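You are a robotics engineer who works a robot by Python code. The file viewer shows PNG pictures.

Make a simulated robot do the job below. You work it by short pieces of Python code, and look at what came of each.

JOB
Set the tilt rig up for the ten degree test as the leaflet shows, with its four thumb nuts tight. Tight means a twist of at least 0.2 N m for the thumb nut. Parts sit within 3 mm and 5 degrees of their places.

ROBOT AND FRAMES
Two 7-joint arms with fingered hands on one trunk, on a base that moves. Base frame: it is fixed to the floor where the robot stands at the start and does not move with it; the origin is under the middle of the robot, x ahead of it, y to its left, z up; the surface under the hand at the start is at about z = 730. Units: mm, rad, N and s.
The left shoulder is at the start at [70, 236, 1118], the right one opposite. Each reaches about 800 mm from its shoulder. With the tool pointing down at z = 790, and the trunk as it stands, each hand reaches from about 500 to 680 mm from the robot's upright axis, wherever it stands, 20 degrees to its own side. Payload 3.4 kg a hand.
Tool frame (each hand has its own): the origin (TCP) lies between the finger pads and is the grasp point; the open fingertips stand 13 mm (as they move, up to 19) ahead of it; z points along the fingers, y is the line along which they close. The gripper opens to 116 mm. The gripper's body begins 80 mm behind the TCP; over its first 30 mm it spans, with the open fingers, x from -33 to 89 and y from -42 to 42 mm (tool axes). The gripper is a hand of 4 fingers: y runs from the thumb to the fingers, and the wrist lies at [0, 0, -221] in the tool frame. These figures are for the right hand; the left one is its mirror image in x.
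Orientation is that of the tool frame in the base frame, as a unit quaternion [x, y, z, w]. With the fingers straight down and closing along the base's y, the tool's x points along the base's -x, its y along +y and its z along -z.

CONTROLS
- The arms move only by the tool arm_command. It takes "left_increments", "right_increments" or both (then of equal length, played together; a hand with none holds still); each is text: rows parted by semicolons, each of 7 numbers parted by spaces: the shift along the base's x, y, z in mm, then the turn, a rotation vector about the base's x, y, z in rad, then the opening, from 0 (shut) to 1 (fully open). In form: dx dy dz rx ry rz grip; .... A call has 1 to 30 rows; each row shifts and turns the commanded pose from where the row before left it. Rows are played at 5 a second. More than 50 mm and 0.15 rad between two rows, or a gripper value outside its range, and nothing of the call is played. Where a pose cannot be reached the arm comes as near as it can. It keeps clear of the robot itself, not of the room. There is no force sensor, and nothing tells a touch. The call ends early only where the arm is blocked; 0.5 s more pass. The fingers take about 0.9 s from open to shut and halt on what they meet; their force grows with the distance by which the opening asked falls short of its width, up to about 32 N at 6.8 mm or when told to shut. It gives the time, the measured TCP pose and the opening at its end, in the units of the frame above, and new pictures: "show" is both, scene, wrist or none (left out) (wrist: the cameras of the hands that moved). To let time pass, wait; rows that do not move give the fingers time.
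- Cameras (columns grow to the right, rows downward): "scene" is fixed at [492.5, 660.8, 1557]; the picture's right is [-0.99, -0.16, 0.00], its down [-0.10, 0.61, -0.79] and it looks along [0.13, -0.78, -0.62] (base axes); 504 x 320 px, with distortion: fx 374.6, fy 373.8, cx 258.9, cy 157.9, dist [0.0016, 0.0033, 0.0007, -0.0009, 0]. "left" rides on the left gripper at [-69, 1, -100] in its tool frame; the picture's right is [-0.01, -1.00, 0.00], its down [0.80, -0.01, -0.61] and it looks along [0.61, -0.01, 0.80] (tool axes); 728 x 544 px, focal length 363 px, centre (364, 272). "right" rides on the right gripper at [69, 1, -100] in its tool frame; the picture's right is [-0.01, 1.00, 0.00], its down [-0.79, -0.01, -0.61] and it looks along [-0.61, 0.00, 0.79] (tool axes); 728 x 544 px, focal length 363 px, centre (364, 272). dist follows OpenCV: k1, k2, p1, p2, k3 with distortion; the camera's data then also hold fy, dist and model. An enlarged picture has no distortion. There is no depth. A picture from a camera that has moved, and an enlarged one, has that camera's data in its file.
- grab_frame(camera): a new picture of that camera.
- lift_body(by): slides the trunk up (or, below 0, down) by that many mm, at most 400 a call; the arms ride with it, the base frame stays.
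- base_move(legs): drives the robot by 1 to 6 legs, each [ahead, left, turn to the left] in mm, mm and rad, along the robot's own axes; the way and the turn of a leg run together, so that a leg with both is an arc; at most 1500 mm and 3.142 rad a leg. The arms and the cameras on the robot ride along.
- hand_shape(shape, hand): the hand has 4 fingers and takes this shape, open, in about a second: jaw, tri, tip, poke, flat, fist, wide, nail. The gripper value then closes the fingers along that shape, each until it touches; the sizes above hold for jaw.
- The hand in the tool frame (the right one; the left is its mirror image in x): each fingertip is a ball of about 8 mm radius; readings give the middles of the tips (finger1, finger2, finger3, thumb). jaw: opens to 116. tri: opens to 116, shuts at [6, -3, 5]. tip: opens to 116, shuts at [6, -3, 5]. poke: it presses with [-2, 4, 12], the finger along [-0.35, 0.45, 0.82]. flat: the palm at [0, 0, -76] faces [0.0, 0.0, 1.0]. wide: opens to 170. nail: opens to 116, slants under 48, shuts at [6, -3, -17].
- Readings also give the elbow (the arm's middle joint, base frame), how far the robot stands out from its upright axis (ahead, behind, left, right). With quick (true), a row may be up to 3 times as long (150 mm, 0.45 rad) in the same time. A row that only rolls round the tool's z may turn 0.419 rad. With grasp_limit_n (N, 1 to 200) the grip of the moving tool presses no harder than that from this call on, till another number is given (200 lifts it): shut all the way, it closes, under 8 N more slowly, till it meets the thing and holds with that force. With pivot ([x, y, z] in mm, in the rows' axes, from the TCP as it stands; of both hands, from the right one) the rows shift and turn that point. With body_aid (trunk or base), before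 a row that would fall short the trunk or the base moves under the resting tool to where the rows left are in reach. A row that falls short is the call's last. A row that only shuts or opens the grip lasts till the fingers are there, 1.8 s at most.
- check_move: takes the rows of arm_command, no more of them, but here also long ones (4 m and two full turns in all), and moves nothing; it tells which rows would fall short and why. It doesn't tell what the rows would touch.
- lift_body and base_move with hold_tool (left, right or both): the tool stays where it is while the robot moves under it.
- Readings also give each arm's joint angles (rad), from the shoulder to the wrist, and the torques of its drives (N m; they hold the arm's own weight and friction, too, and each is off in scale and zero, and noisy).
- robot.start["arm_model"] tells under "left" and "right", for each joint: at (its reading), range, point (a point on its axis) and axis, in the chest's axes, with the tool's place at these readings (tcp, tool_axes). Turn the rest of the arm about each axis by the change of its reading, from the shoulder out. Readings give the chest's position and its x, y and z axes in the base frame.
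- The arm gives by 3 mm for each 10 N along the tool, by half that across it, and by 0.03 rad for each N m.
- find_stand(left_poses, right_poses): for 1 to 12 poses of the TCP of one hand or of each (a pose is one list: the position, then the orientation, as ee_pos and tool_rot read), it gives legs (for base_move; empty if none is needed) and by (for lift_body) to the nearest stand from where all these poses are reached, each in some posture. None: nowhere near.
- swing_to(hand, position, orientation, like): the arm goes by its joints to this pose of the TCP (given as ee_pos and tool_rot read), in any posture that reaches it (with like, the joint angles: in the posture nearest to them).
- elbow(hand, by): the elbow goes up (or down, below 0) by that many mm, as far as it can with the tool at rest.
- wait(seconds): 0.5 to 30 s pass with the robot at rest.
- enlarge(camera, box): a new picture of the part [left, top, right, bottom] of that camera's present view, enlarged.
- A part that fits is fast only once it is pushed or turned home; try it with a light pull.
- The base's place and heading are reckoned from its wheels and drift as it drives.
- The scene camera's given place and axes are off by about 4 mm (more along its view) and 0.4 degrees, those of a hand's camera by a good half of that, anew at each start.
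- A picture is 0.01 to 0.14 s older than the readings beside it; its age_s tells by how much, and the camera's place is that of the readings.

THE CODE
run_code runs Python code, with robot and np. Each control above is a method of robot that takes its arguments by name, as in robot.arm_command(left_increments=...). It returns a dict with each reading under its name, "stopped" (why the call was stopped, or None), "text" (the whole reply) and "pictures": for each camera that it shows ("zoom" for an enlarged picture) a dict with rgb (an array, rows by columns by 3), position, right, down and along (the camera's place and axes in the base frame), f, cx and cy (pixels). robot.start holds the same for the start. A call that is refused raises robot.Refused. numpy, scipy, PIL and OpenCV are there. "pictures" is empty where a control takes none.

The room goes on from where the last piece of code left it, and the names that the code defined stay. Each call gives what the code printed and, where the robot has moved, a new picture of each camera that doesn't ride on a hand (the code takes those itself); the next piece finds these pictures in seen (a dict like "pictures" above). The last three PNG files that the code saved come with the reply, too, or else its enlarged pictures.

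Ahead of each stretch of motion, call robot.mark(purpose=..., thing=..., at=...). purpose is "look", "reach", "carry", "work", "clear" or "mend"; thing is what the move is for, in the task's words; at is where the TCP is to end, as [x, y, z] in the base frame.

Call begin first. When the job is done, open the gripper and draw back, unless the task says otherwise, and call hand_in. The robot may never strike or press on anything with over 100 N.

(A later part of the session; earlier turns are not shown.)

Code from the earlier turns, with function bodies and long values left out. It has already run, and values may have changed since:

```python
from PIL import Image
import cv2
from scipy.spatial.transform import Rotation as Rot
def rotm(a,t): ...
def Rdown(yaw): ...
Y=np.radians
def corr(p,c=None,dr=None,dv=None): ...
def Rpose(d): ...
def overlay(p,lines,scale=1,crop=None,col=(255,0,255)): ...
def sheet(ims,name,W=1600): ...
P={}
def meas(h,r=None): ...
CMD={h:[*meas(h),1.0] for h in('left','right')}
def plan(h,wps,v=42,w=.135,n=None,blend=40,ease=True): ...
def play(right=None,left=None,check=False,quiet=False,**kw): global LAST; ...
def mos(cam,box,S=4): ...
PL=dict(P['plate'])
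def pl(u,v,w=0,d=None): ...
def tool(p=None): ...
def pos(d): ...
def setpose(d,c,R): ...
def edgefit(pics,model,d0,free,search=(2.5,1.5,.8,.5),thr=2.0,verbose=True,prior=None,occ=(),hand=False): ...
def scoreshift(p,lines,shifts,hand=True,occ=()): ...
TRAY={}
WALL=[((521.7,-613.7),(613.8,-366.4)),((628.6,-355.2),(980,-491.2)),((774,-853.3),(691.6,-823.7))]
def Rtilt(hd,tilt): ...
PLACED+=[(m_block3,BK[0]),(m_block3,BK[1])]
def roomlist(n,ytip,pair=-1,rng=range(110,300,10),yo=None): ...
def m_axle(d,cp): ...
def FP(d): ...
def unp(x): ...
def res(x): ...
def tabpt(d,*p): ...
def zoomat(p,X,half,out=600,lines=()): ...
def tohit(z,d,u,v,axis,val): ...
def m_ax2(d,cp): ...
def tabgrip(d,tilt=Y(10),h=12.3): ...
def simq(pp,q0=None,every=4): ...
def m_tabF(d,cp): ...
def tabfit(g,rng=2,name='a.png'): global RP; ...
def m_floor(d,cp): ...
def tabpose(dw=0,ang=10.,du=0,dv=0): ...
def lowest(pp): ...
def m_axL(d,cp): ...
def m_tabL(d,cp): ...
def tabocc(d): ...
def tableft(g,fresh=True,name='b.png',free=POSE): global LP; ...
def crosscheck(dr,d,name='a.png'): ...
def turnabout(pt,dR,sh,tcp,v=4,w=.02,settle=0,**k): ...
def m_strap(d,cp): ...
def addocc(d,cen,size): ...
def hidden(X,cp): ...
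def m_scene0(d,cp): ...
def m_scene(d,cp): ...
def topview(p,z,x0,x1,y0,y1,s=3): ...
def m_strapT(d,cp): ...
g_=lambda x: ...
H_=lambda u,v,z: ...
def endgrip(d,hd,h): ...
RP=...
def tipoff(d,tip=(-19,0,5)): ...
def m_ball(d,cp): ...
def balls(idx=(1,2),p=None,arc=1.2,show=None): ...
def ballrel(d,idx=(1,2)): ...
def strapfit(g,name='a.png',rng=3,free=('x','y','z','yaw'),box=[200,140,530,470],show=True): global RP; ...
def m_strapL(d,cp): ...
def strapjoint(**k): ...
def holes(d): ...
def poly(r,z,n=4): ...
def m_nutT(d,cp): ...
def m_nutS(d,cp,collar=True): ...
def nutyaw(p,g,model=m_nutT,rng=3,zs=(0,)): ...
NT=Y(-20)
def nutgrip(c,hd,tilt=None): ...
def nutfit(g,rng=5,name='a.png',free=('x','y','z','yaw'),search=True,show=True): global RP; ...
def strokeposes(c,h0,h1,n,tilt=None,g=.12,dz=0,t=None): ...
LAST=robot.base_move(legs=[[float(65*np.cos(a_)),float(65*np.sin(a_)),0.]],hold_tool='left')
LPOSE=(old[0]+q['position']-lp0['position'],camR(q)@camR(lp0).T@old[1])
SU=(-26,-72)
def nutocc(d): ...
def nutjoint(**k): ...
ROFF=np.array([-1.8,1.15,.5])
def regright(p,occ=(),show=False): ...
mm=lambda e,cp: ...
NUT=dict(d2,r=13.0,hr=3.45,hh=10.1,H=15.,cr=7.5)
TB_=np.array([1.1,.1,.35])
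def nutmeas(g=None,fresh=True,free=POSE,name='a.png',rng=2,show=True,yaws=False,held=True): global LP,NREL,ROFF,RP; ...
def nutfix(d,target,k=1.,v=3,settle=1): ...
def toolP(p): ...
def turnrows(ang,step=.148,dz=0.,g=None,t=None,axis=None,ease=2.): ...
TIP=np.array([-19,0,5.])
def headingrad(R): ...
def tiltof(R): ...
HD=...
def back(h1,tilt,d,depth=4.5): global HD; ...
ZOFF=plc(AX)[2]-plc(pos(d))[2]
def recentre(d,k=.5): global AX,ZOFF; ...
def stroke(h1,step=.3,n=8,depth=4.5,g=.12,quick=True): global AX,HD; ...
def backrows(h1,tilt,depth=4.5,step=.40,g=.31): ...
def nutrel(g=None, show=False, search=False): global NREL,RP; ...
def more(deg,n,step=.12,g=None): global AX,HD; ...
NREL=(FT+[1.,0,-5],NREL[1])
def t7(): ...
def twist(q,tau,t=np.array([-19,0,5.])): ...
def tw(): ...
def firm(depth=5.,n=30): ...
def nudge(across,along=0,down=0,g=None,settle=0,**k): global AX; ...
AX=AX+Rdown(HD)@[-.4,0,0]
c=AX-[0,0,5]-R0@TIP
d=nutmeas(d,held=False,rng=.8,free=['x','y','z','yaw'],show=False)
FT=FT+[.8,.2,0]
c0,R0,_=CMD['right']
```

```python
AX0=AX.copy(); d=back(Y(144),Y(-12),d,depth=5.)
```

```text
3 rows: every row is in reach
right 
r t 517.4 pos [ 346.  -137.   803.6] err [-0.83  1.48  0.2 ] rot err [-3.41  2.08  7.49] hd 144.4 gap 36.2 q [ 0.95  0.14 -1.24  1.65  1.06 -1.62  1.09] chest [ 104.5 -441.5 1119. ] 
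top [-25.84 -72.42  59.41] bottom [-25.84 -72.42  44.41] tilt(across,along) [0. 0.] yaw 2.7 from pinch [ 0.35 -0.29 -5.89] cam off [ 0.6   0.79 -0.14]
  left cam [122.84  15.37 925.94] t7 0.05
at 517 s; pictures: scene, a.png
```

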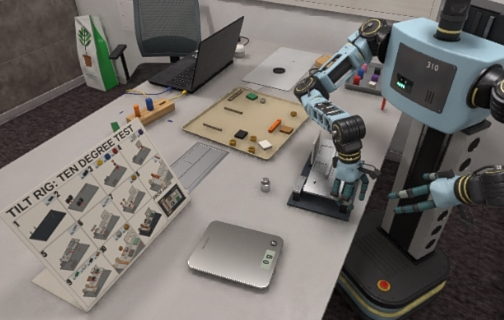

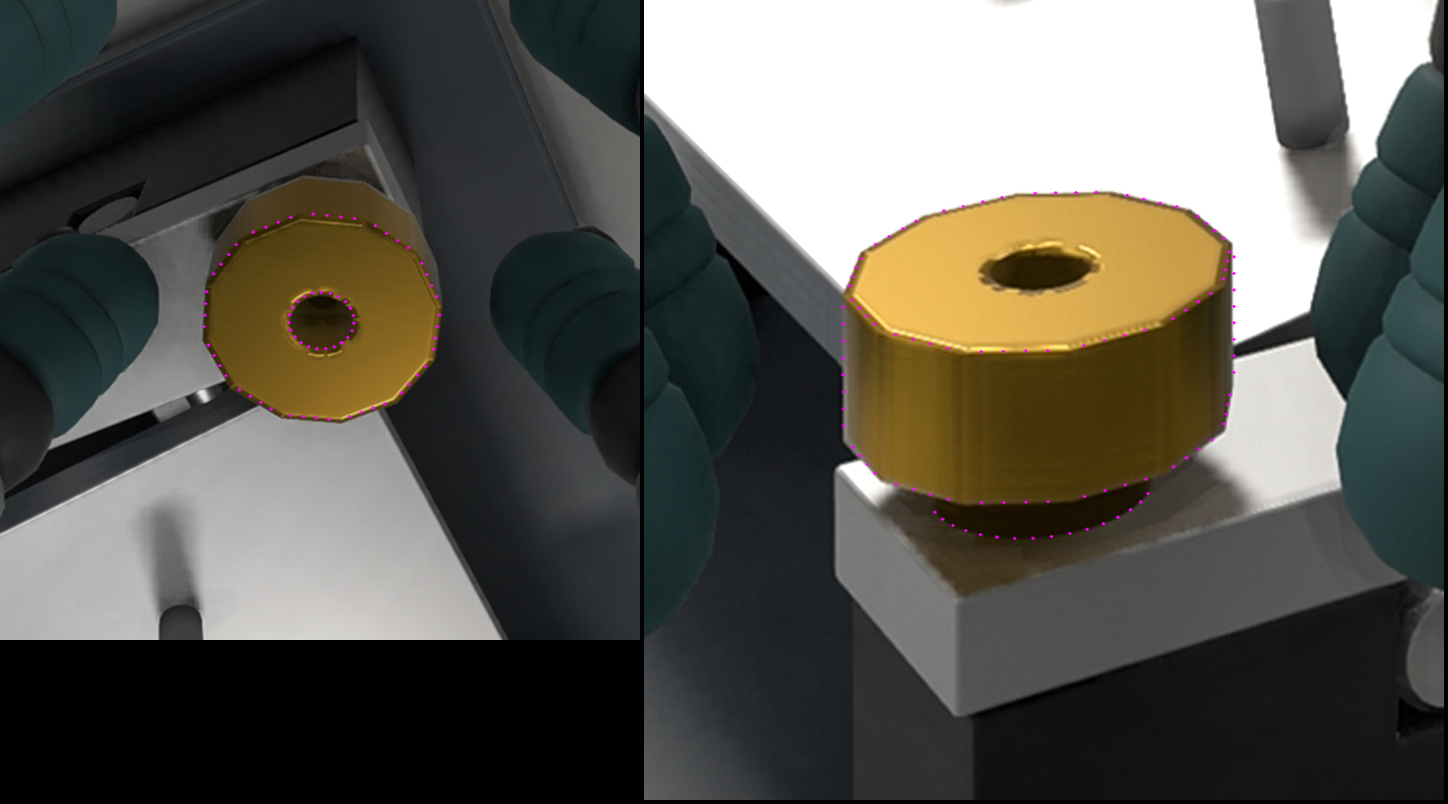

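```python
def brisk(deg,n=24,close=True):
    global HD
    c0,R0,g0=CMD['right']; ax=c0+R0@TIP+Rdown(HD)@[.3,0,0]; A=[(-.012,.22),(-.024,.14),(-.04,.05),(-.07,.05)] if close else [(-.04,.05)]
    rest=Y(deg)+A[-1][0]; m=int(np.ceil(rest/.14)); A+=[(A[-1][0]-rest*(k+1)/m,.05) for k in range(m)]
    rows=[[ax+rotm([0,0,1],a)@(c0-ax),rotm([0,0,1],a)@R0,g] for a,g in A]
    play(rows,grasp_limit_n=n,quiet=True); q_,t_,er=LAST['right_joint angles'],LAST['right_joint torques'],meas('right')[1]@CMD['right'][1].T
    pic=robot.enlarge(camera='right',box=[290,230,440,342])['pictures']['zoom']['rgb']
    c0,R0,_=CMD['right']; play([[c0+[0,0,.8],R0,.31]],quiet=True); HD-=Y(deg)
    print('twist %.2f'%twist(q_,t_)[0],twist(q_,t_)[1],'rot err z %.1f'%(Rot.from_matrix(er).as_rotvec()[2]*1e3),LAST['clock']); Image.fromarray(pic).save('b.png')
brisk(35); y0=d['yaw']; d=nutmeas(d,held=False,rng=.8,yaws=True,free=['x','y','z','yaw']); print(LPOSE[0])
```

```text
twist 0.26 [-0.21  0.3   0.24] rot err z 13.5 521.2
top [-25.86 -71.99  59.27] bottom [-25.86 -71.99  44.27] tilt(across,along) [0. 0.] yaw 4.0 from pinch [ 0.16 -0.2  -5.75] cam off [ 0.18  1.12 -0.33]
[123.12  15.57 925.96]
at 521 s; pictures: scene, b.png, a.png
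```

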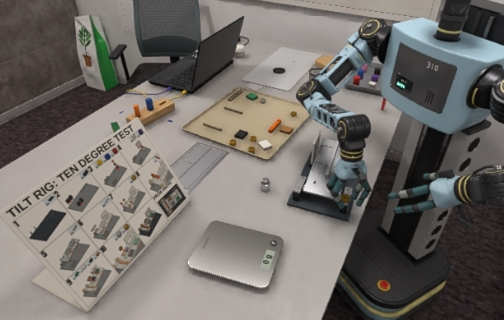

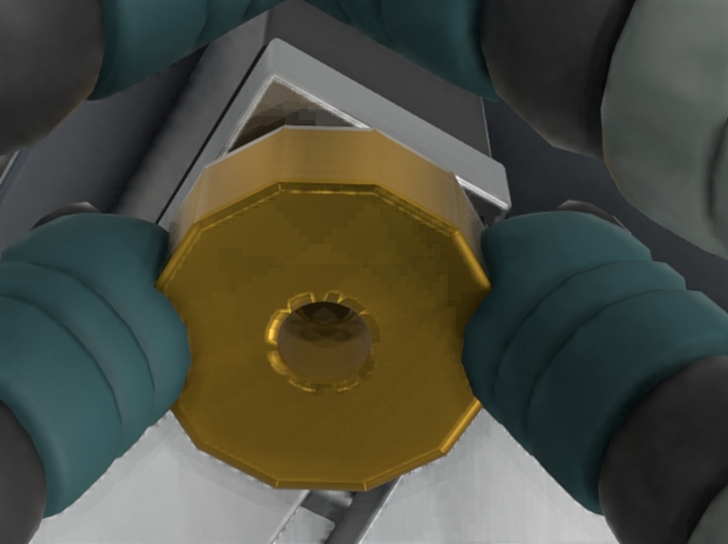

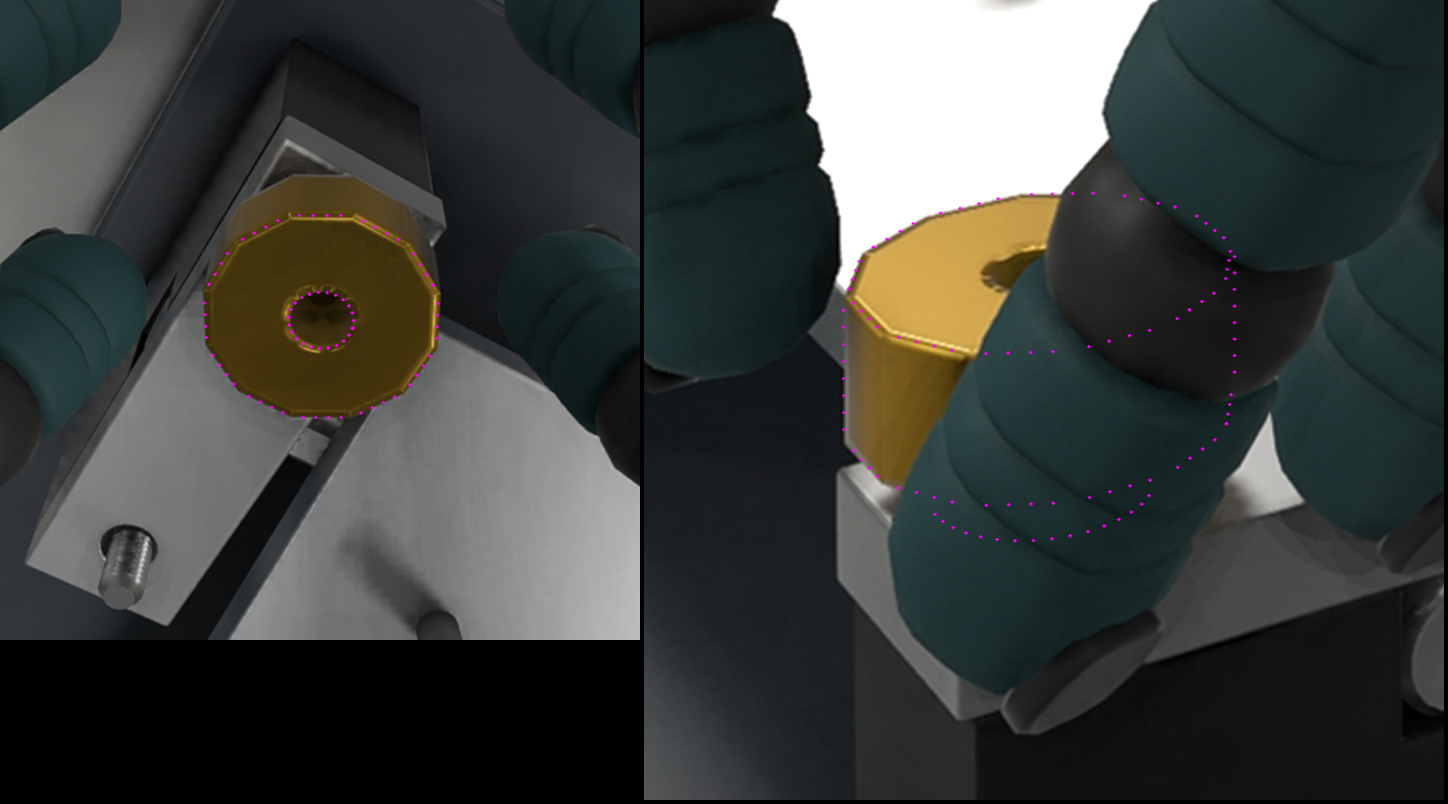

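```python
im=np.asarray(Image.open('b.png'))[255:425,240:410]; a=cv2.resize(im,None,fx=5,fy=5,interpolation=cv2.INTER_CUBIC)
RPz=mos('right',[290,230,440,370],6); z=zoomat(RPz,pos(d)-ROFF,7,850)['rgb']
g_=lambda x:np.clip(255*(x/x.max())**.8,0,255).astype('uint8')
sheet([g_(a.astype(float)),g_(z.astype(float))],'c.png',1800)
```

```text
at 521 s; pictures: c.png
```

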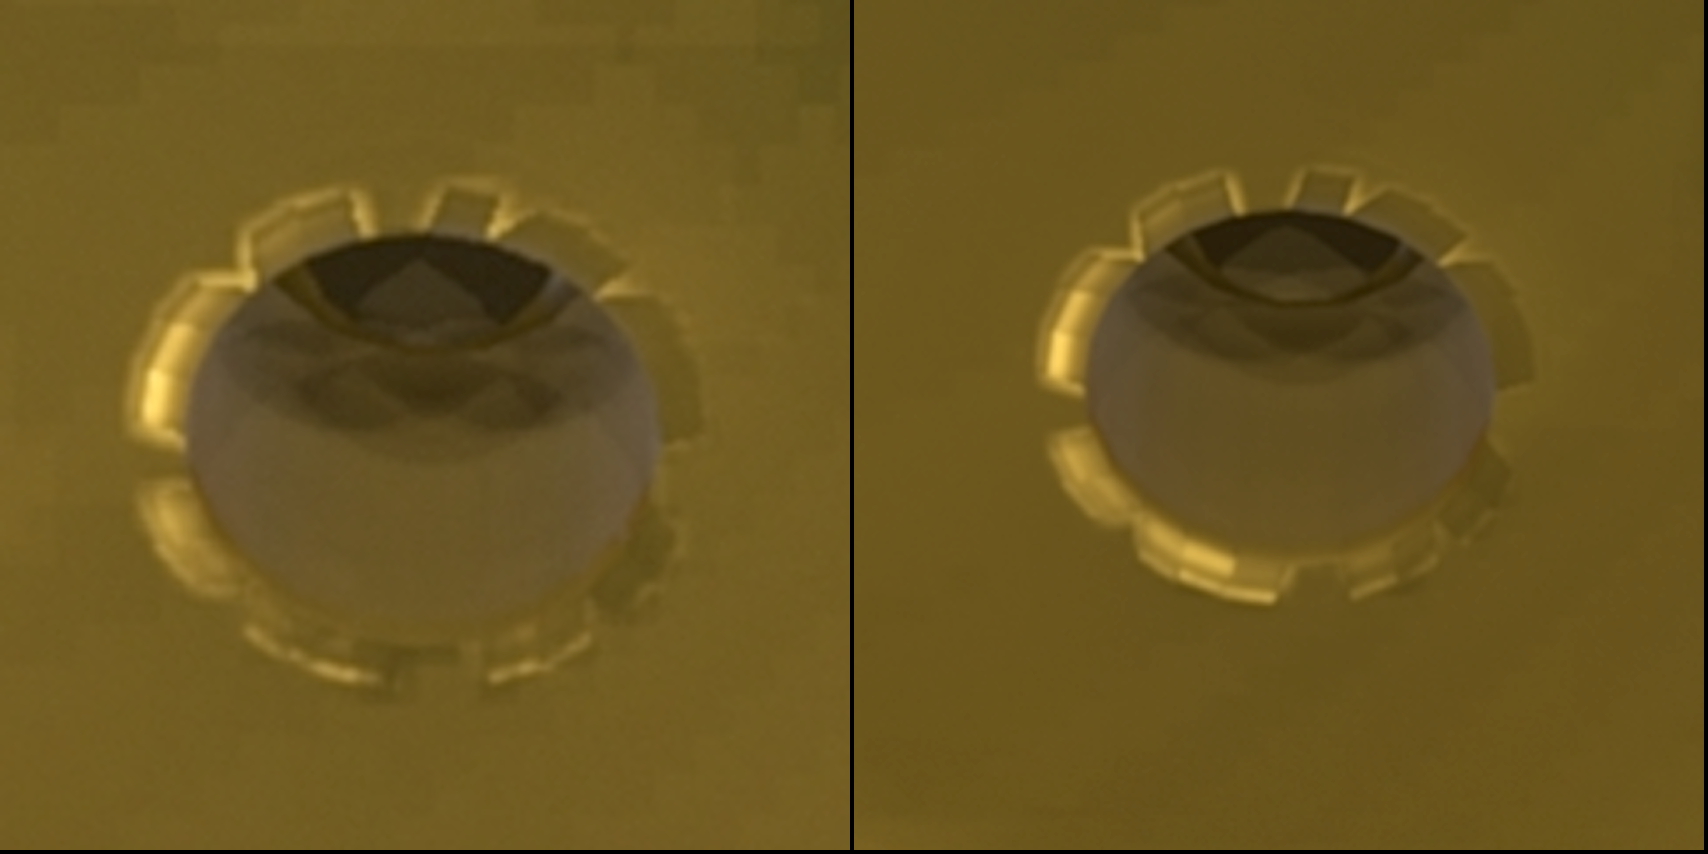

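```python
print({k:(pos(v),round(v.get('yaw',0),3)) for k,v in P.items() if k in ('n1','n2','n3','n4')})
print(list(TRAY.keys()) if isinstance(TRAY,dict) else TRAY)
print(NUT, SU, AX, HD, ZOFF, NREL, TB_, len(PLACED), LAST['right_joint angles'], LAST['chest position'], LAST['trunk travel left (down, up)'])
```

```text
{'n1': (array([ 700.1, -554.5,  747.5]), 0.208), 'n2': (array([ 694.35, -471.99,  747.5 ]), 0), 'n3': (array([ 687.33, -401.73,  747.5 ]), 0), 'n4': (array([ 562.85, -679.15,  747.5 ]), 0)}
['green', 'cork', 'white', 'black', 'orange', 'n2', 'n3', 'n4', 'steel', 'brass']
{'x': 356.4950978489621, 'y': -147.36955422928543, 'z': 809.7243196310237, 'r': 13.0, 'hr': 3.45, 'rx': -0.04333192600162753, 'ry': -0.004339413252065265, 'yaw': 1.8636166736744533, 'hh': 10.1, 'H': 15.0, 'cr': 7.5} (-26, -72) [ 361.03 -148.79  799.56] 1.9024088846738192 -2.477189402001727 (array([-15.78,   0.06,  -0.3 ]), array([[-0.26,  0.94,  0.2 ],
       [ 0.96,  0.27, -0.01],
       [-0.06,  0.19, -0.98]])) [1.1  0.1  0.35] 6 [0.888, 0.138, -1.208, 1.717, 0.887, -1.649, 1.698] [104.5, -441.6, 1118.5] [-626.0, 314.0]
at 521 s; pictures: none, as the robot has not moved
```

```python
print(WALL); print([ (type(x), len(x)) for x in PLACED]); print(PLACED[-1])
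SC=robot.grab_frame(camera='scene')['pictures']['scene']
from PIL import Image
Image.fromarray(SC['rgb']).resize((1512,960),Image.LANCZOS).save('a.png')
for n in ('n2','n3','n4'): print(n); roomlist(n,26,rng=range(195,345,15))
```

```text
[((521.7, -613.7), (613.8, -366.4)), ((628.6, -355.2), (980, -491.2)), ((774, -853.3), (691.6, -823.7))]
[(<class 'tuple'>, 2), (<class 'tuple'>, 2), (<class 'tuple'>, 2), (<class 'tuple'>, 2), (<class 'tuple'>, 2), (<class 'tuple'>, 2)]
(<function m_strap at 0x7f7f9a615080>, {'x': np.float64(353.82530536446643), 'y': np.float64(-170.84640658513325), 'z': np.float64(786.2339733130412), 'yaw': np.float64(-1.7672741757875032), 'hs': 26, 'L': 71.8, 'W': 21.8, 'hr': 3.7, 'rx': np.float64(0.0), 'ry': np.float64(0.0), 'H': 8})
n2
195 pinch 8 white other -14 white | 210 pinch 2 white other -7 white | 225 pinch 0 white other 3 white | 240 pinch 1 white other 15 white | 255 pinch 4 white other 7 black | 270 pinch 7 black other -5 black | 285 pinch 9 black other -11 black | 300 pinch 14 black other -14 black | 315 pinch 20 black other -14 black | 330 pinch 27 black other -7 black | 
n3
195 pinch -11 wall other -12 white | 210 pinch -6 wall other -9 white | 225 pinch 0 wall other -5 white | 240 pinch 6 wall other -11 white | 255 pinch 7 wall other -13 white | 270 pinch 1 wall other -11 white | 285 pinch -5 wall other -6 white | 300 pinch -10 wall other 4 white | 315 pinch -10 wall other 2 wall | 330 pinch -9 wall other -10 wall | 
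n4
195 pinch 34 wall other 3 wall | 210 pinch 29 wall other 5 wall | 225 pinch 26 wall other 10 wall | 240 pinch 24 wall other 17 wall | 255 pinch 24 wall other 27 wall | 270 pinch 25 wall other 36 wall | 285 pinch 28 wall other 34 wall | 300 pinch 33 wall other 36 wall | 315 pinch 39 wall other 41 wall | 330 pinch 43 orange other 48 orange |
at 521 s; pictures: a.png
```

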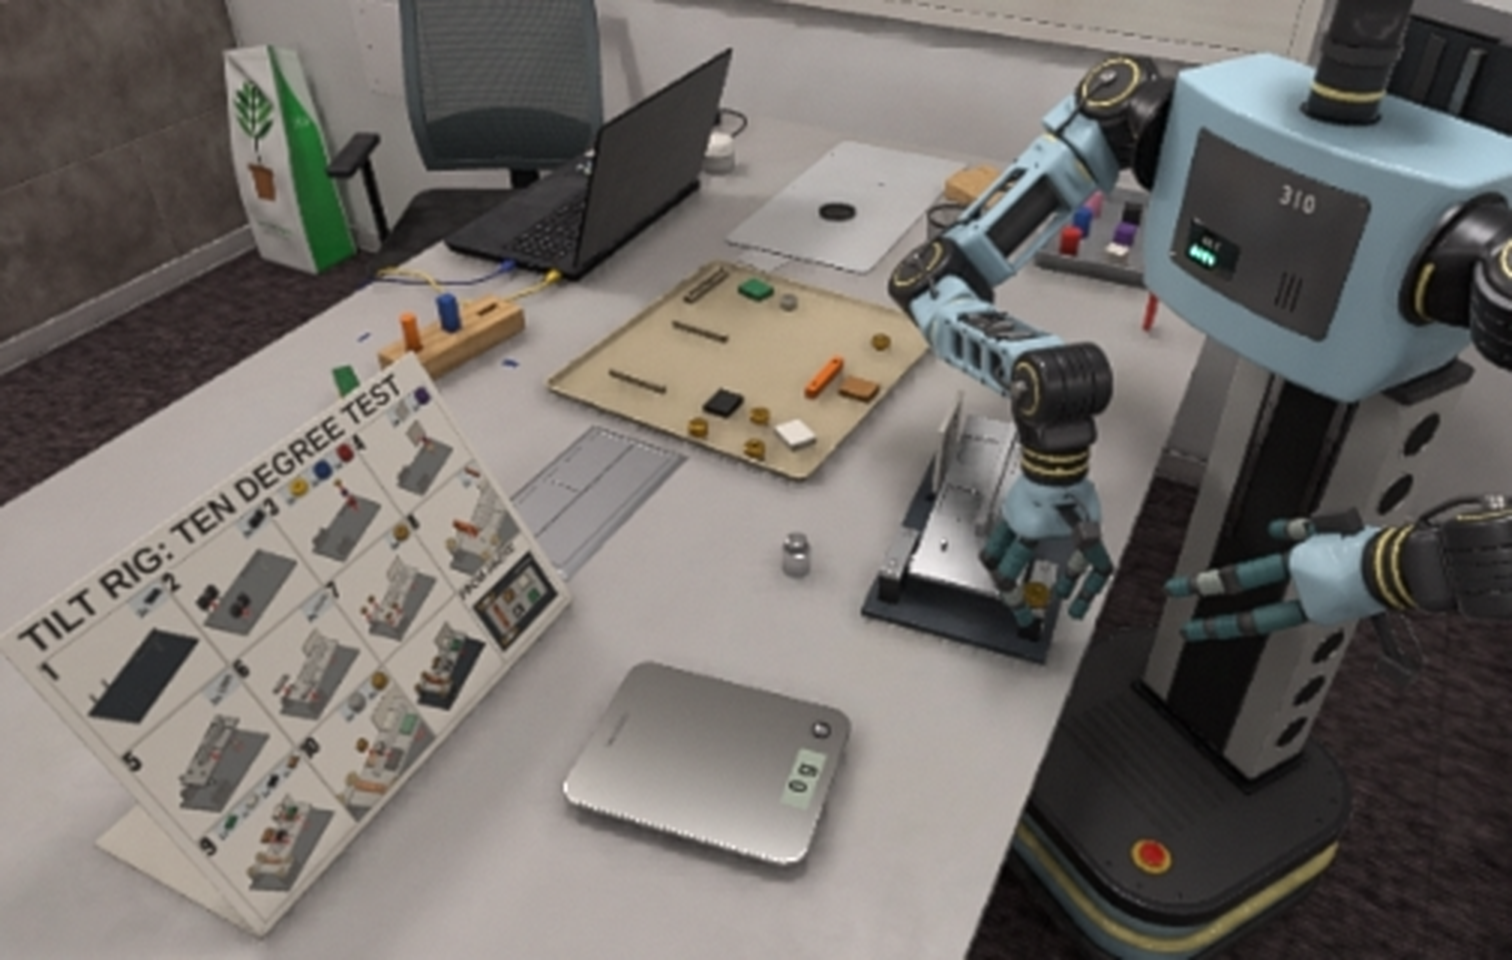

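```python
def nutdone(su):
    addocc(PL,(su[0],su[1],54.2),(25,25,11)); addocc(PL,(su[0],su[1],47),(14,14,6))
nutdone((-26,-72))
P['n2'].update(x=694.6,y=-471.7,yaw=-.03); P['n3'].update(x=687.5,y=-401.4,yaw=.39); P['n4'].update(x=562.5,y=-679.5,yaw=.42)
c0,R0,g0=CMD['right']; hd=Y(253.3)
cH,RH=nutgrip(pos(P['n2'])+[0,0,16],hd)
wps=[(c0+[0,0,22],R0,.31),(c0+[25,-20,62],Rtilt(Y(122),Y(-13)),.31),(np.array([560,-335,866.]),Rtilt(Y(215),NT),.30),(cH+[-8,8,35],RH,.29),(cH,RH,.29)]
pp=plan('right',wps,blend=25); simq(pp); ok=play(pp,check=True)
if ok:
    robot.mark(purpose='clear',thing='first thumb nut',at=(c0+[0,0,22]).round().tolist())
    k=next(i for i,p in enumerate(pp) if p[0][2]>c0[2]+20); print(k,len(pp))
```

```text
0 [ 356. -133.  823.] hd 110 [ 0.91  0.15 -1.18  1.74  0.91 -1.68  1.7 ] 0.000
4 [ 413. -185.  866.] hd 139 [ 0.97  0.38 -1.05  1.86  1.22 -1.73  1.1 ] 0.000
8 [ 471. -244.  866.] hd 168 [ 0.98  0.58 -1.    1.81  1.42 -1.79  0.42] 0.000
12 [ 529. -304.  866.] hd 199 [ 1.02  0.7  -1.    1.72  1.51 -1.92 -0.27] 0.000
16 [ 605. -387.  845.] hd 229 [ 1.04  0.89 -1.08  1.65  1.43 -1.96 -1.03] 0.000
20 [ 688. -482.  787.] hd 253 [ 0.98  1.07 -1.17  1.54  1.25 -1.78 -1.73] 0.000
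21 [ 691. -485.  774.] hd 253 [ 0.96  1.06 -1.18  1.51  1.23 -1.75 -1.75] 0.000
22 rows: every row is in reach
right 
1 22
at 521 s; pictures: scene
```

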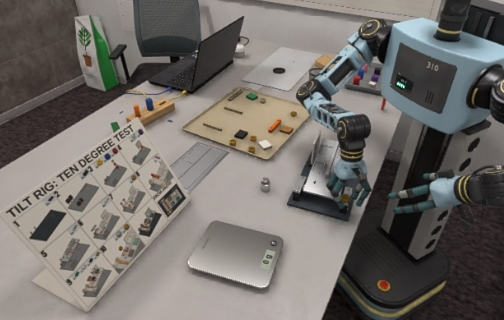

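```python
robot.mark(purpose='reach',thing='second thumb nut',at=(cH-[0,0,20.5]).round().tolist())
play(pp)
g=dict(NUT,x=694.6,y=-471.7,z=747.3,yaw=-.03,rx=0,ry=0)
d=nutfit(g,free=('x','y','yaw')); print(pos(d),d['yaw'])
```

```text
r t 526.9 pos [ 687.7 -480.8  777. ] err [-3.09  4.64  2.67] rot err [-1.72 -3.6   8.37] hd 253.7 gap 33.8 q [ 1.14  1.08 -1.41  1.54  1.32 -1.69 -1.7 ] chest [ 103.9 -442.4 1118.1] 
{'x': 696.84, 'y': -473.22, 'yaw': 0.2262} n 72 in 52 med 0.106
top from pinch (across, along, down) [ 3.38 -5.57 20.3 ] flat off 14.1 [[-18.7, 25.0, 4.7], [-19.8, -24.6, 3.1]]
[ 696.84 -473.22  747.3 ] 0.22615492898405362
at 527 s; pictures: scene, a.png
```

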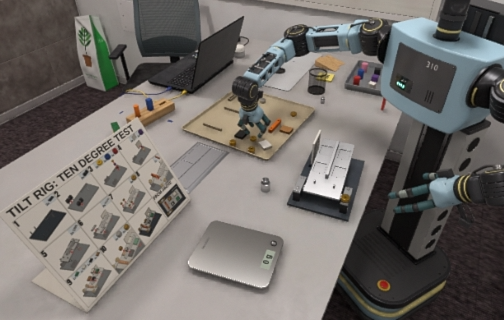

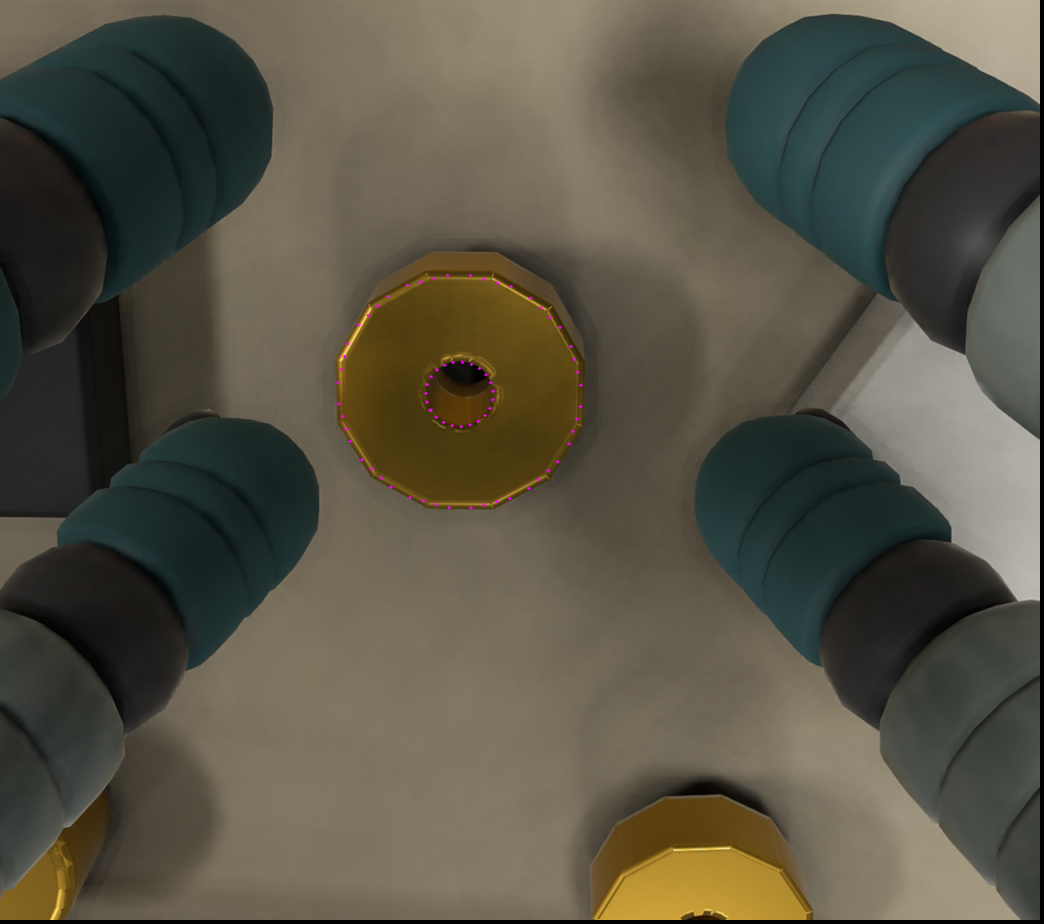

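```python
r=robot.grab_frame(camera='right'); print({k:r[k] for k in r if k in('clock','right_ee_pos','right_tool_rot','stopped')}); print(CMD['right'][0])
d=nutfit(g,free=('x','y','z','yaw'),show=False); print(pos(d),d['yaw'],tool()[0],tool(RP)[0])
for y in (-.03,.226):
    e=edgefit([RP],m_nutT,dict(d,yaw=y),['x','y','z','yaw'],search=(1,.7,.5),thr=1,hand=True); print(pos(e),e['yaw'])
print(LAST['text'])
```

```text
{'stopped': None}
[ 690.79 -485.44  774.33]
{'x': 696.48, 'y': -473.65, 'z': 749.17, 'yaw': 0.1482} n 72 in 53 med 0.083
top from pinch (across, along, down) [ 3.9  -5.34 18.43] flat off 9.6 [[-18.7, 25.0, 4.7], [-19.8, -24.6, 3.1]]
[ 696.48 -473.65  749.17] 0.14824951595549096 [ 688.75 -482.2   778.43] [ 688.75 -482.2   778.43]
{'x': 696.53, 'y': -473.7, 'z': 749.55, 'yaw': -0.0434} n 72 in 58 med 0.093
[ 696.53 -473.7   749.55] -0.043428793799398686
{'x': 696.48, 'y': -473.77, 'z': 749.37, 'yaw': 0.2185} n 72 in 56 med 0.068
[ 696.48 -473.77  749.37] 0.21849747420829896
clock: 526.9
left_ee_pos: [209.0, -71.9, 912.7]
left_tool_rot: [0.838, -0.356, 0.381, 0.162]
left_finger_gap: 115.8
left_shape: jaw
left_fingertips: [[-19.6, 65.3, 4.6], [19.2, 66.2, 5.3], [19.6, -66.1, 5.3], [-19.2, -66.8, 5.9]]
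left_joint angles: [1.072, 1.822, -1.351, 2.323, -0.789, 0.939, 0.19]
left_joint torques: [3.36, 3.79, 4.84, 0.15, 0.52, -0.06, 0.06]
left_elbow: [-190.7, -27.8, 1142.1]
right_ee_pos: [687.7, -480.8, 777.0]
right_tool_rot: [-0.591, 0.788, -0.106, -0.138]
right_finger_gap: 33.8
right_shape: jaw
right_fingertips: [[18.7, 25.6, 3.5], [-18.7, 25.0, 4.7], [-19.8, -24.6, 3.1], [18.7, -24.6, 4.8]]
right_joint angles: [1.138, 1.084, -1.407, 1.543, 1.325, -1.693, -1.7]
right_joint torques: [9.4, 2.48, 6.04, 0.85, -0.07, -0.32, 0.07]
right_elbow: [562.1, -666.5, 1058.8]
right joints allow a turn about the tool's z of: [4.712, -1.222]
trunk travel left (down, up): [-626.0, 314.0]
robot x, y, heading: [106.3, -442.5, 0.688]
stands out: [545.0, 263.0, 573.0, 529.0]
chest position: [103.9, -442.4, 1118.1]
chest axes: [[0.7714, 0.6363, -0.0018], [-0.6363, 0.7714, -0.0001], [0.0014, 0.0012, 1.0]]
at 527 s; pictures: 3110_zoom.png, 3111_zoom.png, 3112_zoom.png
```

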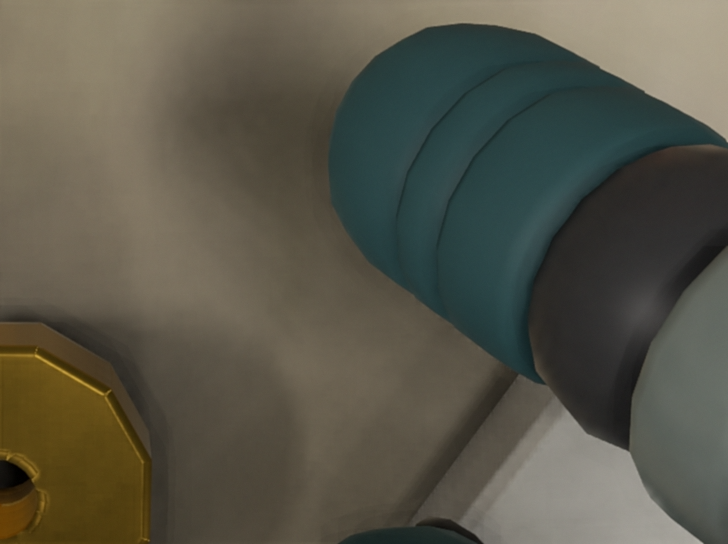

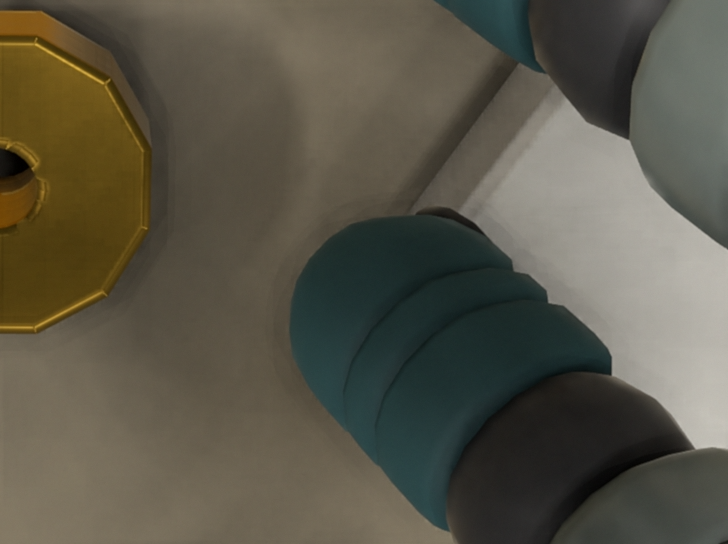

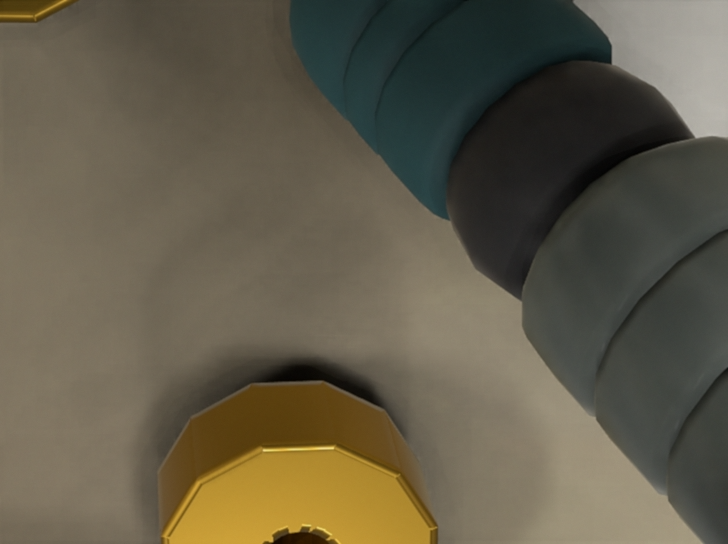

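```python
d=edgefit([RP],m_nutT,dict(d,yaw=-.03),['x','y','z','yaw'],search=(.7,.5),thr=1,hand=True)
e=tipoff(d,FT); c0,R0,g0=CMD['right']; print(e)
play(plan('right',[(c0+[e[0],e[1],-7.5],R0,.29)],v=4.5,ease=False))
d=nutfit(d,free=('x','y','z'),search=False); print(pos(d))
```

```text
{'x': 696.53, 'y': -473.7, 'z': 749.55, 'yaw': -0.0433} n 72 in 58 med 0.093
[  4.1   -5.27 -18.05]
r t 527.8 pos [ 692.2 -487.8  769.5] err [-2.69  2.91  2.67] rot err [-1.31 -0.84  7.88] hd 253.7 gap 33.8 q [ 1.13  1.08 -1.41  1.51  1.32 -1.67 -1.73] chest [ 104.  -442.5 1118.1] 
{'x': 695.9, 'y': -475.28, 'z': 749.83} n 72 in 53 med 0.104
top from pinch (across, along, down) [-0.78  2.27  9.42] flat off -1.2 [[-18.7, 25.0, 4.7], [-19.8, -24.6, 3.1]]
[ 695.9  -475.28  749.83]
at 528 s; pictures: scene, a.png
```

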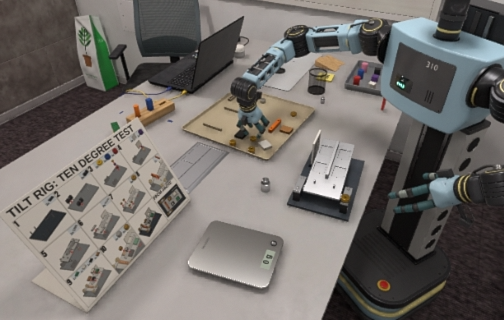

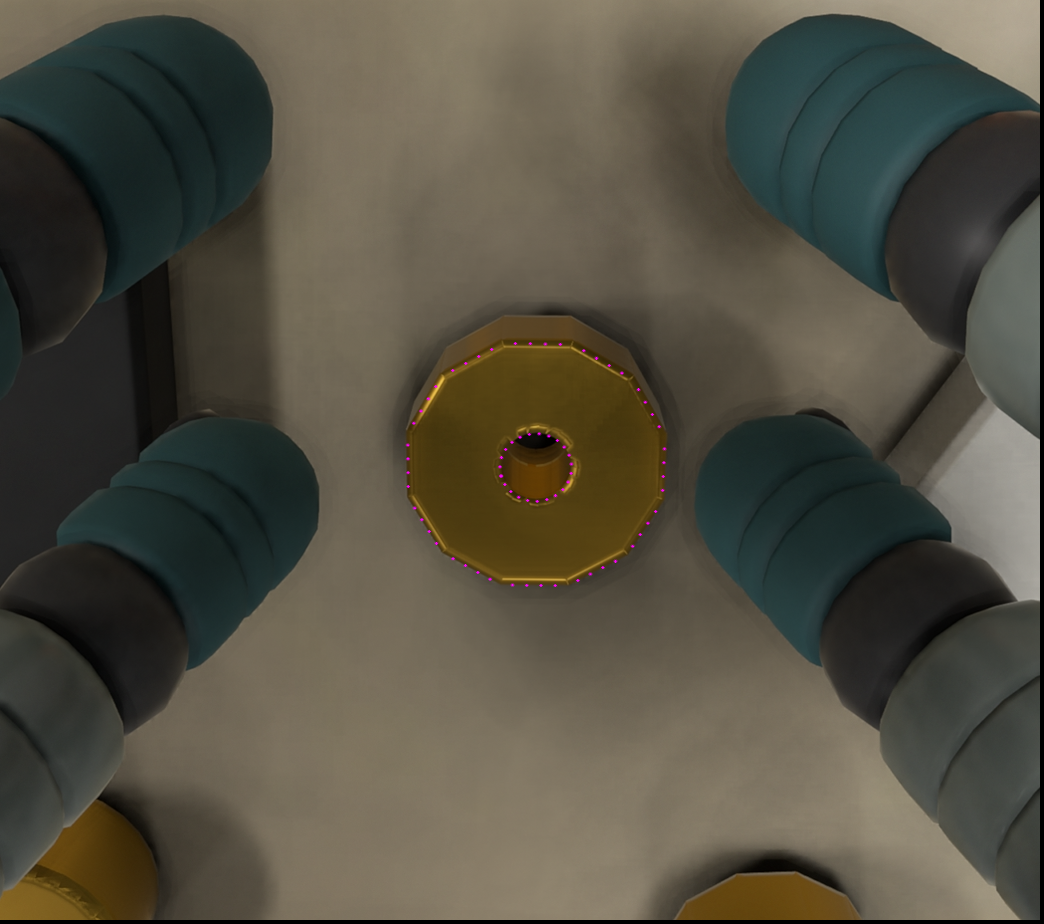

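```python
e=tipoff(d,FT); c0,R0,g0=CMD['right']
play(plan('right',[(c0+[e[0]*.85,e[1]*.85,-5],R0,.29),(c0+[e[0]*.85,e[1]*.85,e[2]-4.5],R0,.29)],v=5,blend=2,ease=False))
d=nutfit(d,free=('x','y','z'),search=False); print(pos(d))
```

```text
r t 528.9 pos [ 691.2 -486.7  753. ] err [-2.02  2.83  0.1 ] rot err [-1.31 -0.84  7.88] hd 253.7 gap 33.8 q [ 1.1   1.07 -1.42  1.49  1.31 -1.64 -1.73] chest [ 103.9 -442.4 1118.1] 
{'x': 694.78, 'y': -475.1, 'z': 751.45} n 53 in 33 med 0.140
top from pinch (across, along, down) [ 1.36 -0.99 -8.49] flat off -1.3 [[-18.7, 25.0, 4.7], [-19.8, -24.6, 3.1]]
[ 694.78 -475.1   751.45]
at 529 s; pictures: scene, a.png
```

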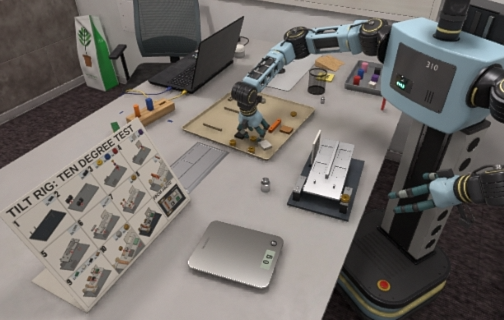

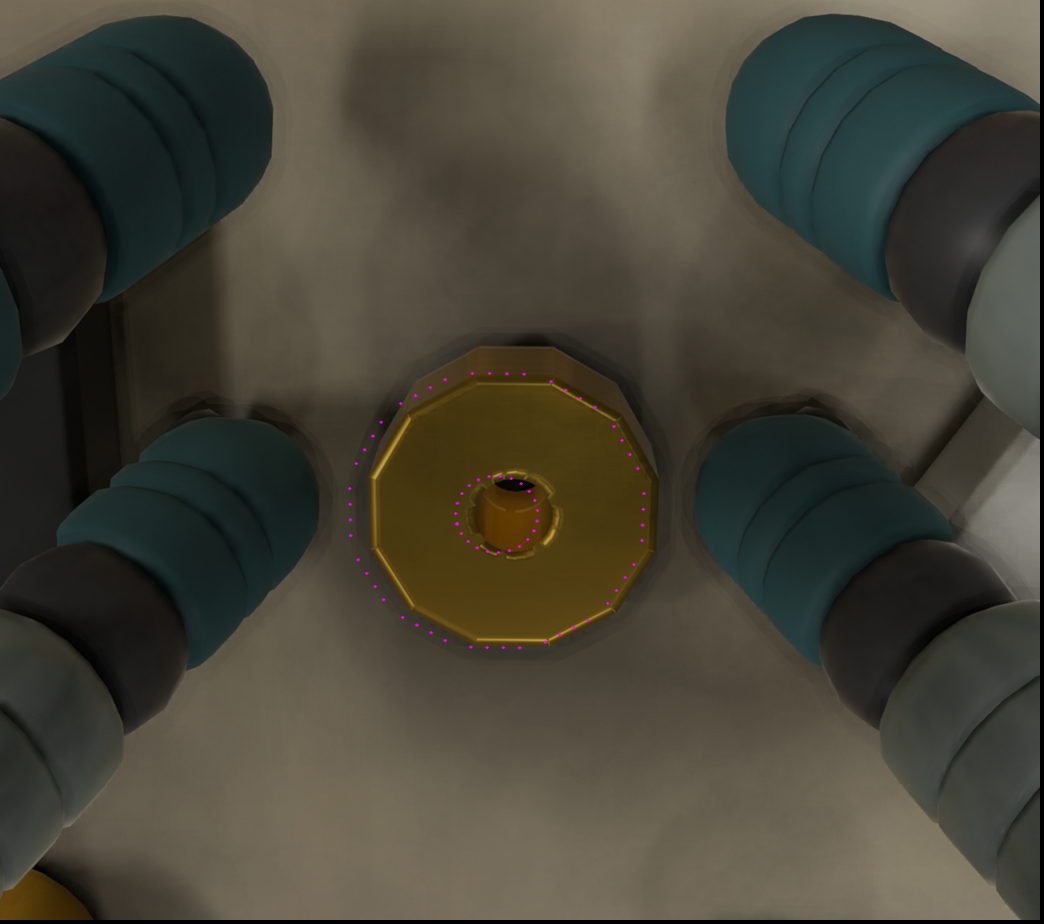

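```python
def nutfit2(g,rng=3,zr=2,name='a.png',show=True,yaws=(0,)):
    global RP
    RP=mos('right',[230,170,490,400],5); cp=corr(RP)['position']; best=(-1,)
    G=np.array([[a,b_,c_] for a in np.arange(-rng,rng+.01,.4) for b_ in np.arange(-rng,rng+.01,.4) for c_ in np.arange(-zr,zr+.01,.8)])
    for y in yaws:
        e=dict(g,yaw=g['yaw']+Y(y)); s=scoreshift(RP,m_nutT(e,cp),G)
        if s.max()>best[0]: best=(s.max(),setpose(e,pos(e)+G[s.argmax()],Rpose(e)))
    d=edgefit([RP],m_nutT,best[1],['x','y','z','yaw'],search=(.6,.5,.4),thr=1,hand=True,prior=dict(z=1.)); p_,R_=tool(); h=headingrad(R_)
    pm,Rm=meas('right'); print('top from pinch (across, along, down)',Rdown(h).T@tipoff(d,FT),'flat off %.1f'%((np.degrees(d['yaw']-h))%30-15),'pinch z by reading %.1f'%(pm+Rm@FT)[2],LAST['right_fingertips'][1:3])
    if show: sheet([overlay(RP,m_nutT(d,cp),.8)],name)
    return d
d=nutfit2(dict(d,x=695.9,y=-475.3,z=749.3,yaw=-.04))
```

```text
{'x': 693.66, 'y': -473.84, 'z': 748.56, 'yaw': -0.0353} n 72 in 65 med 0.067
top from pinch (across, along, down) [ 0.46  0.44 -5.6 ] flat off -0.9 pinch z by reading 742.2 [[-18.7, 25.0, 4.7], [-19.8, -24.6, 3.1]]
at 529 s; pictures: a.png
```

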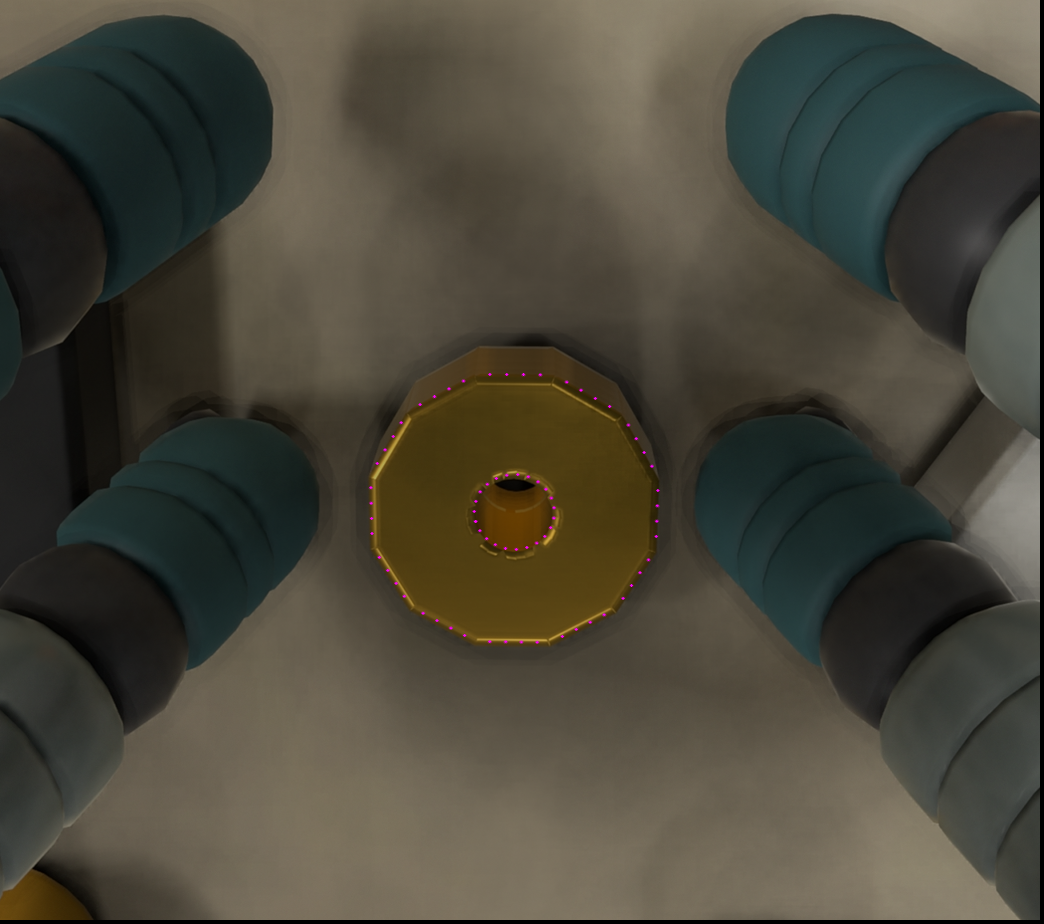

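```python
def nutpick(e,rise=.6):
    c0,R0,g0=CMD['right']; G=(.26,.22,.18,.14,.12); s=np.array([e[0],e[1],rise])
    rows=[[c0+s*min(1,(k+1)/2),R0,g] for k,g in enumerate(G)]
    play(rows,grasp_limit_n=8,quiet=True); print(LAST['clock'],LAST['right_fingertips'],LAST['right_finger_gap'])
def nutlift(dz=14):
    c0,R0,g0=CMD['right']; play([[c0+[0,0,z*dz],R0,g0] for z in(.2,.55,1)])
e=tipoff(d,FT); nutpick(e*.7); d=nutfit2(d,rng=1.2,zr=.8,show=False)
p_,R_=tool(RP); NREL=(R_.T@(pos(d)-p_),R_.T@Rpose(d))
robot.mark(purpose='carry',thing='second thumb nut',at=(nutgrip(pl(-26,72,58),Y(358))[0]).round().tolist())
nutlift()
d=nutrel(show='a.png'); print(NREL[0])
```

```text
536.0 [[19.3, 7.2, 0.4], [-19.0, 17.0, 4.5], [-18.7, -17.2, 3.5], [19.5, -10.8, 1.7]] 19.2
{'x': 694.35, 'y': -473.53, 'z': 749.41, 'yaw': 0.0203} n 50 in 44 med 0.058
top from pinch (across, along, down) [-0.45 -0.3  -4.67] flat off 2.3 pinch z by reading 745.5 [[-19.0, 17.0, 4.5], [-18.7, -17.2, 3.5]]
r t 537.0 pos [ 690.9 -488.8  768.1] err [-1.94  0.96  0.6 ] rot err [-1.31 -0.84  7.88] hd 253.7 gap 19.2 q [ 1.15  1.09 -1.45  1.52  1.33 -1.66 -1.72] chest [ 103.9 -442.4 1118.5] 
cmd hd 109.0 nut-hand 2.8 from pinch [-0.52 -0.23 -4.53] t5-7 [0.05, -0.35, 0.03] rot err z 7.9 tips [-19.   17.    4.5 -18.7 -17.2   3.5]
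[-16.04   0.06   0.87]
at 537 s; pictures: scene, a.png
```

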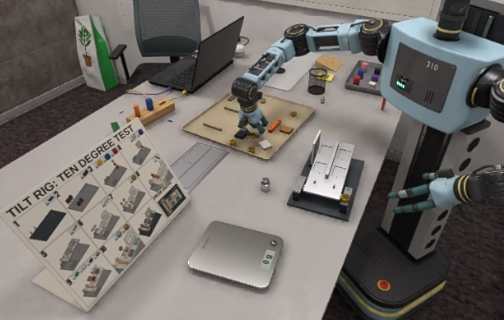

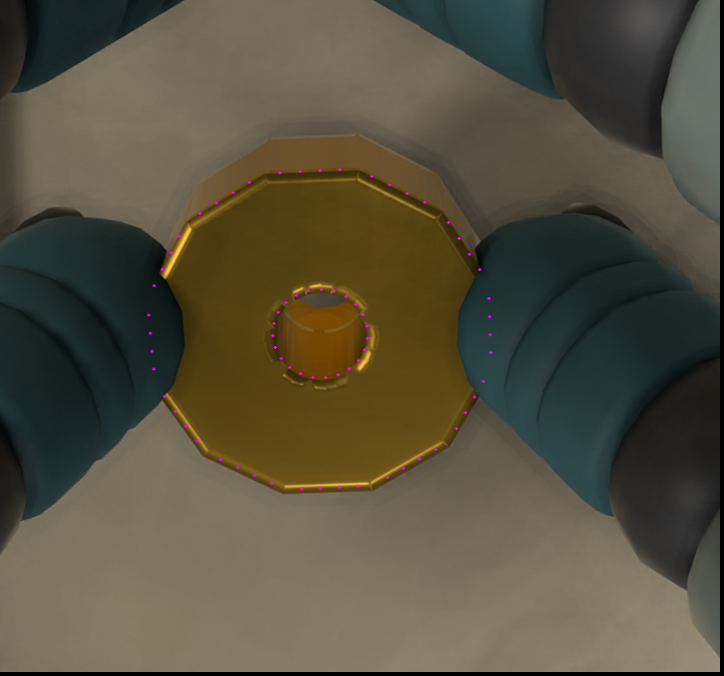

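```python
TRAY.pop('n2',None); SU=(-26,72); COFF=np.array([1.9,-2.0,-1.0])
def nutcmd(bot,hd,tilt=None):
    R=Rtilt(hd,NT if tilt is None else tilt); return np.array(bot)+[0,0,15]-R@NREL[0]+COFF,R
c0,R0,g0=CMD['right']; cH,RH=nutcmd(pl(*SU,52.4+8),Y(358))
wps=[(c0+[-3,6,35],R0,g0),(np.array([610,-340,850.]),Rtilt(Y(305),NT),g0),(cH+[4,-8,22],RH,g0),(cH,RH,g0)]
pp=plan('right',wps,blend=25,v=36); simq(pp); 
if play(pp,check=True):
    play(pp+[pp[-1]]); d=nutmeas(rng=3.2)
```

```text
0 [ 692. -487.  783.] hd 253 [ 1.17  1.09 -1.43  1.52  1.35 -1.69 -1.73] 0.000
4 [ 649. -410.  827.] hd 280 [ 1.27  0.96 -1.44  1.72  1.28 -1.81 -1.87] 0.000
8 [ 602. -326.  849.] hd 310 [ 1.34  0.75 -1.48  1.8   1.21 -1.84 -2.12] 0.000
12 [ 552. -240.  847.] hd 339 [ 1.38  0.51 -1.54  1.76  1.13 -1.77 -2.43] 0.000
16 [ 517. -177.  823.] hd 358 [ 1.36  0.32 -1.6   1.64  1.06 -1.65 -2.66] 0.000
17 rows: every row is in reach
right 
r t 541.7 pos [ 514.4 -175.5  825.3] err [-2.7   1.47  2.26] rot err [-1.4  -0.6   8.27] hd 358.5 gap 19.2 q [ 1.36  0.32 -1.59  1.65  1.06 -1.67 -2.66] chest [ 105.6 -441.1 1117.2] 
top [-25.45  68.86  76.32] bottom [-25.41  68.91  61.32] tilt(across,along) [-3. -3.] yaw 16.3 from pinch [-0.77 -0.44 -4.66] cam off [-2.98  0.57 -1.08]
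at 542 s; pictures: scene, a.png
```

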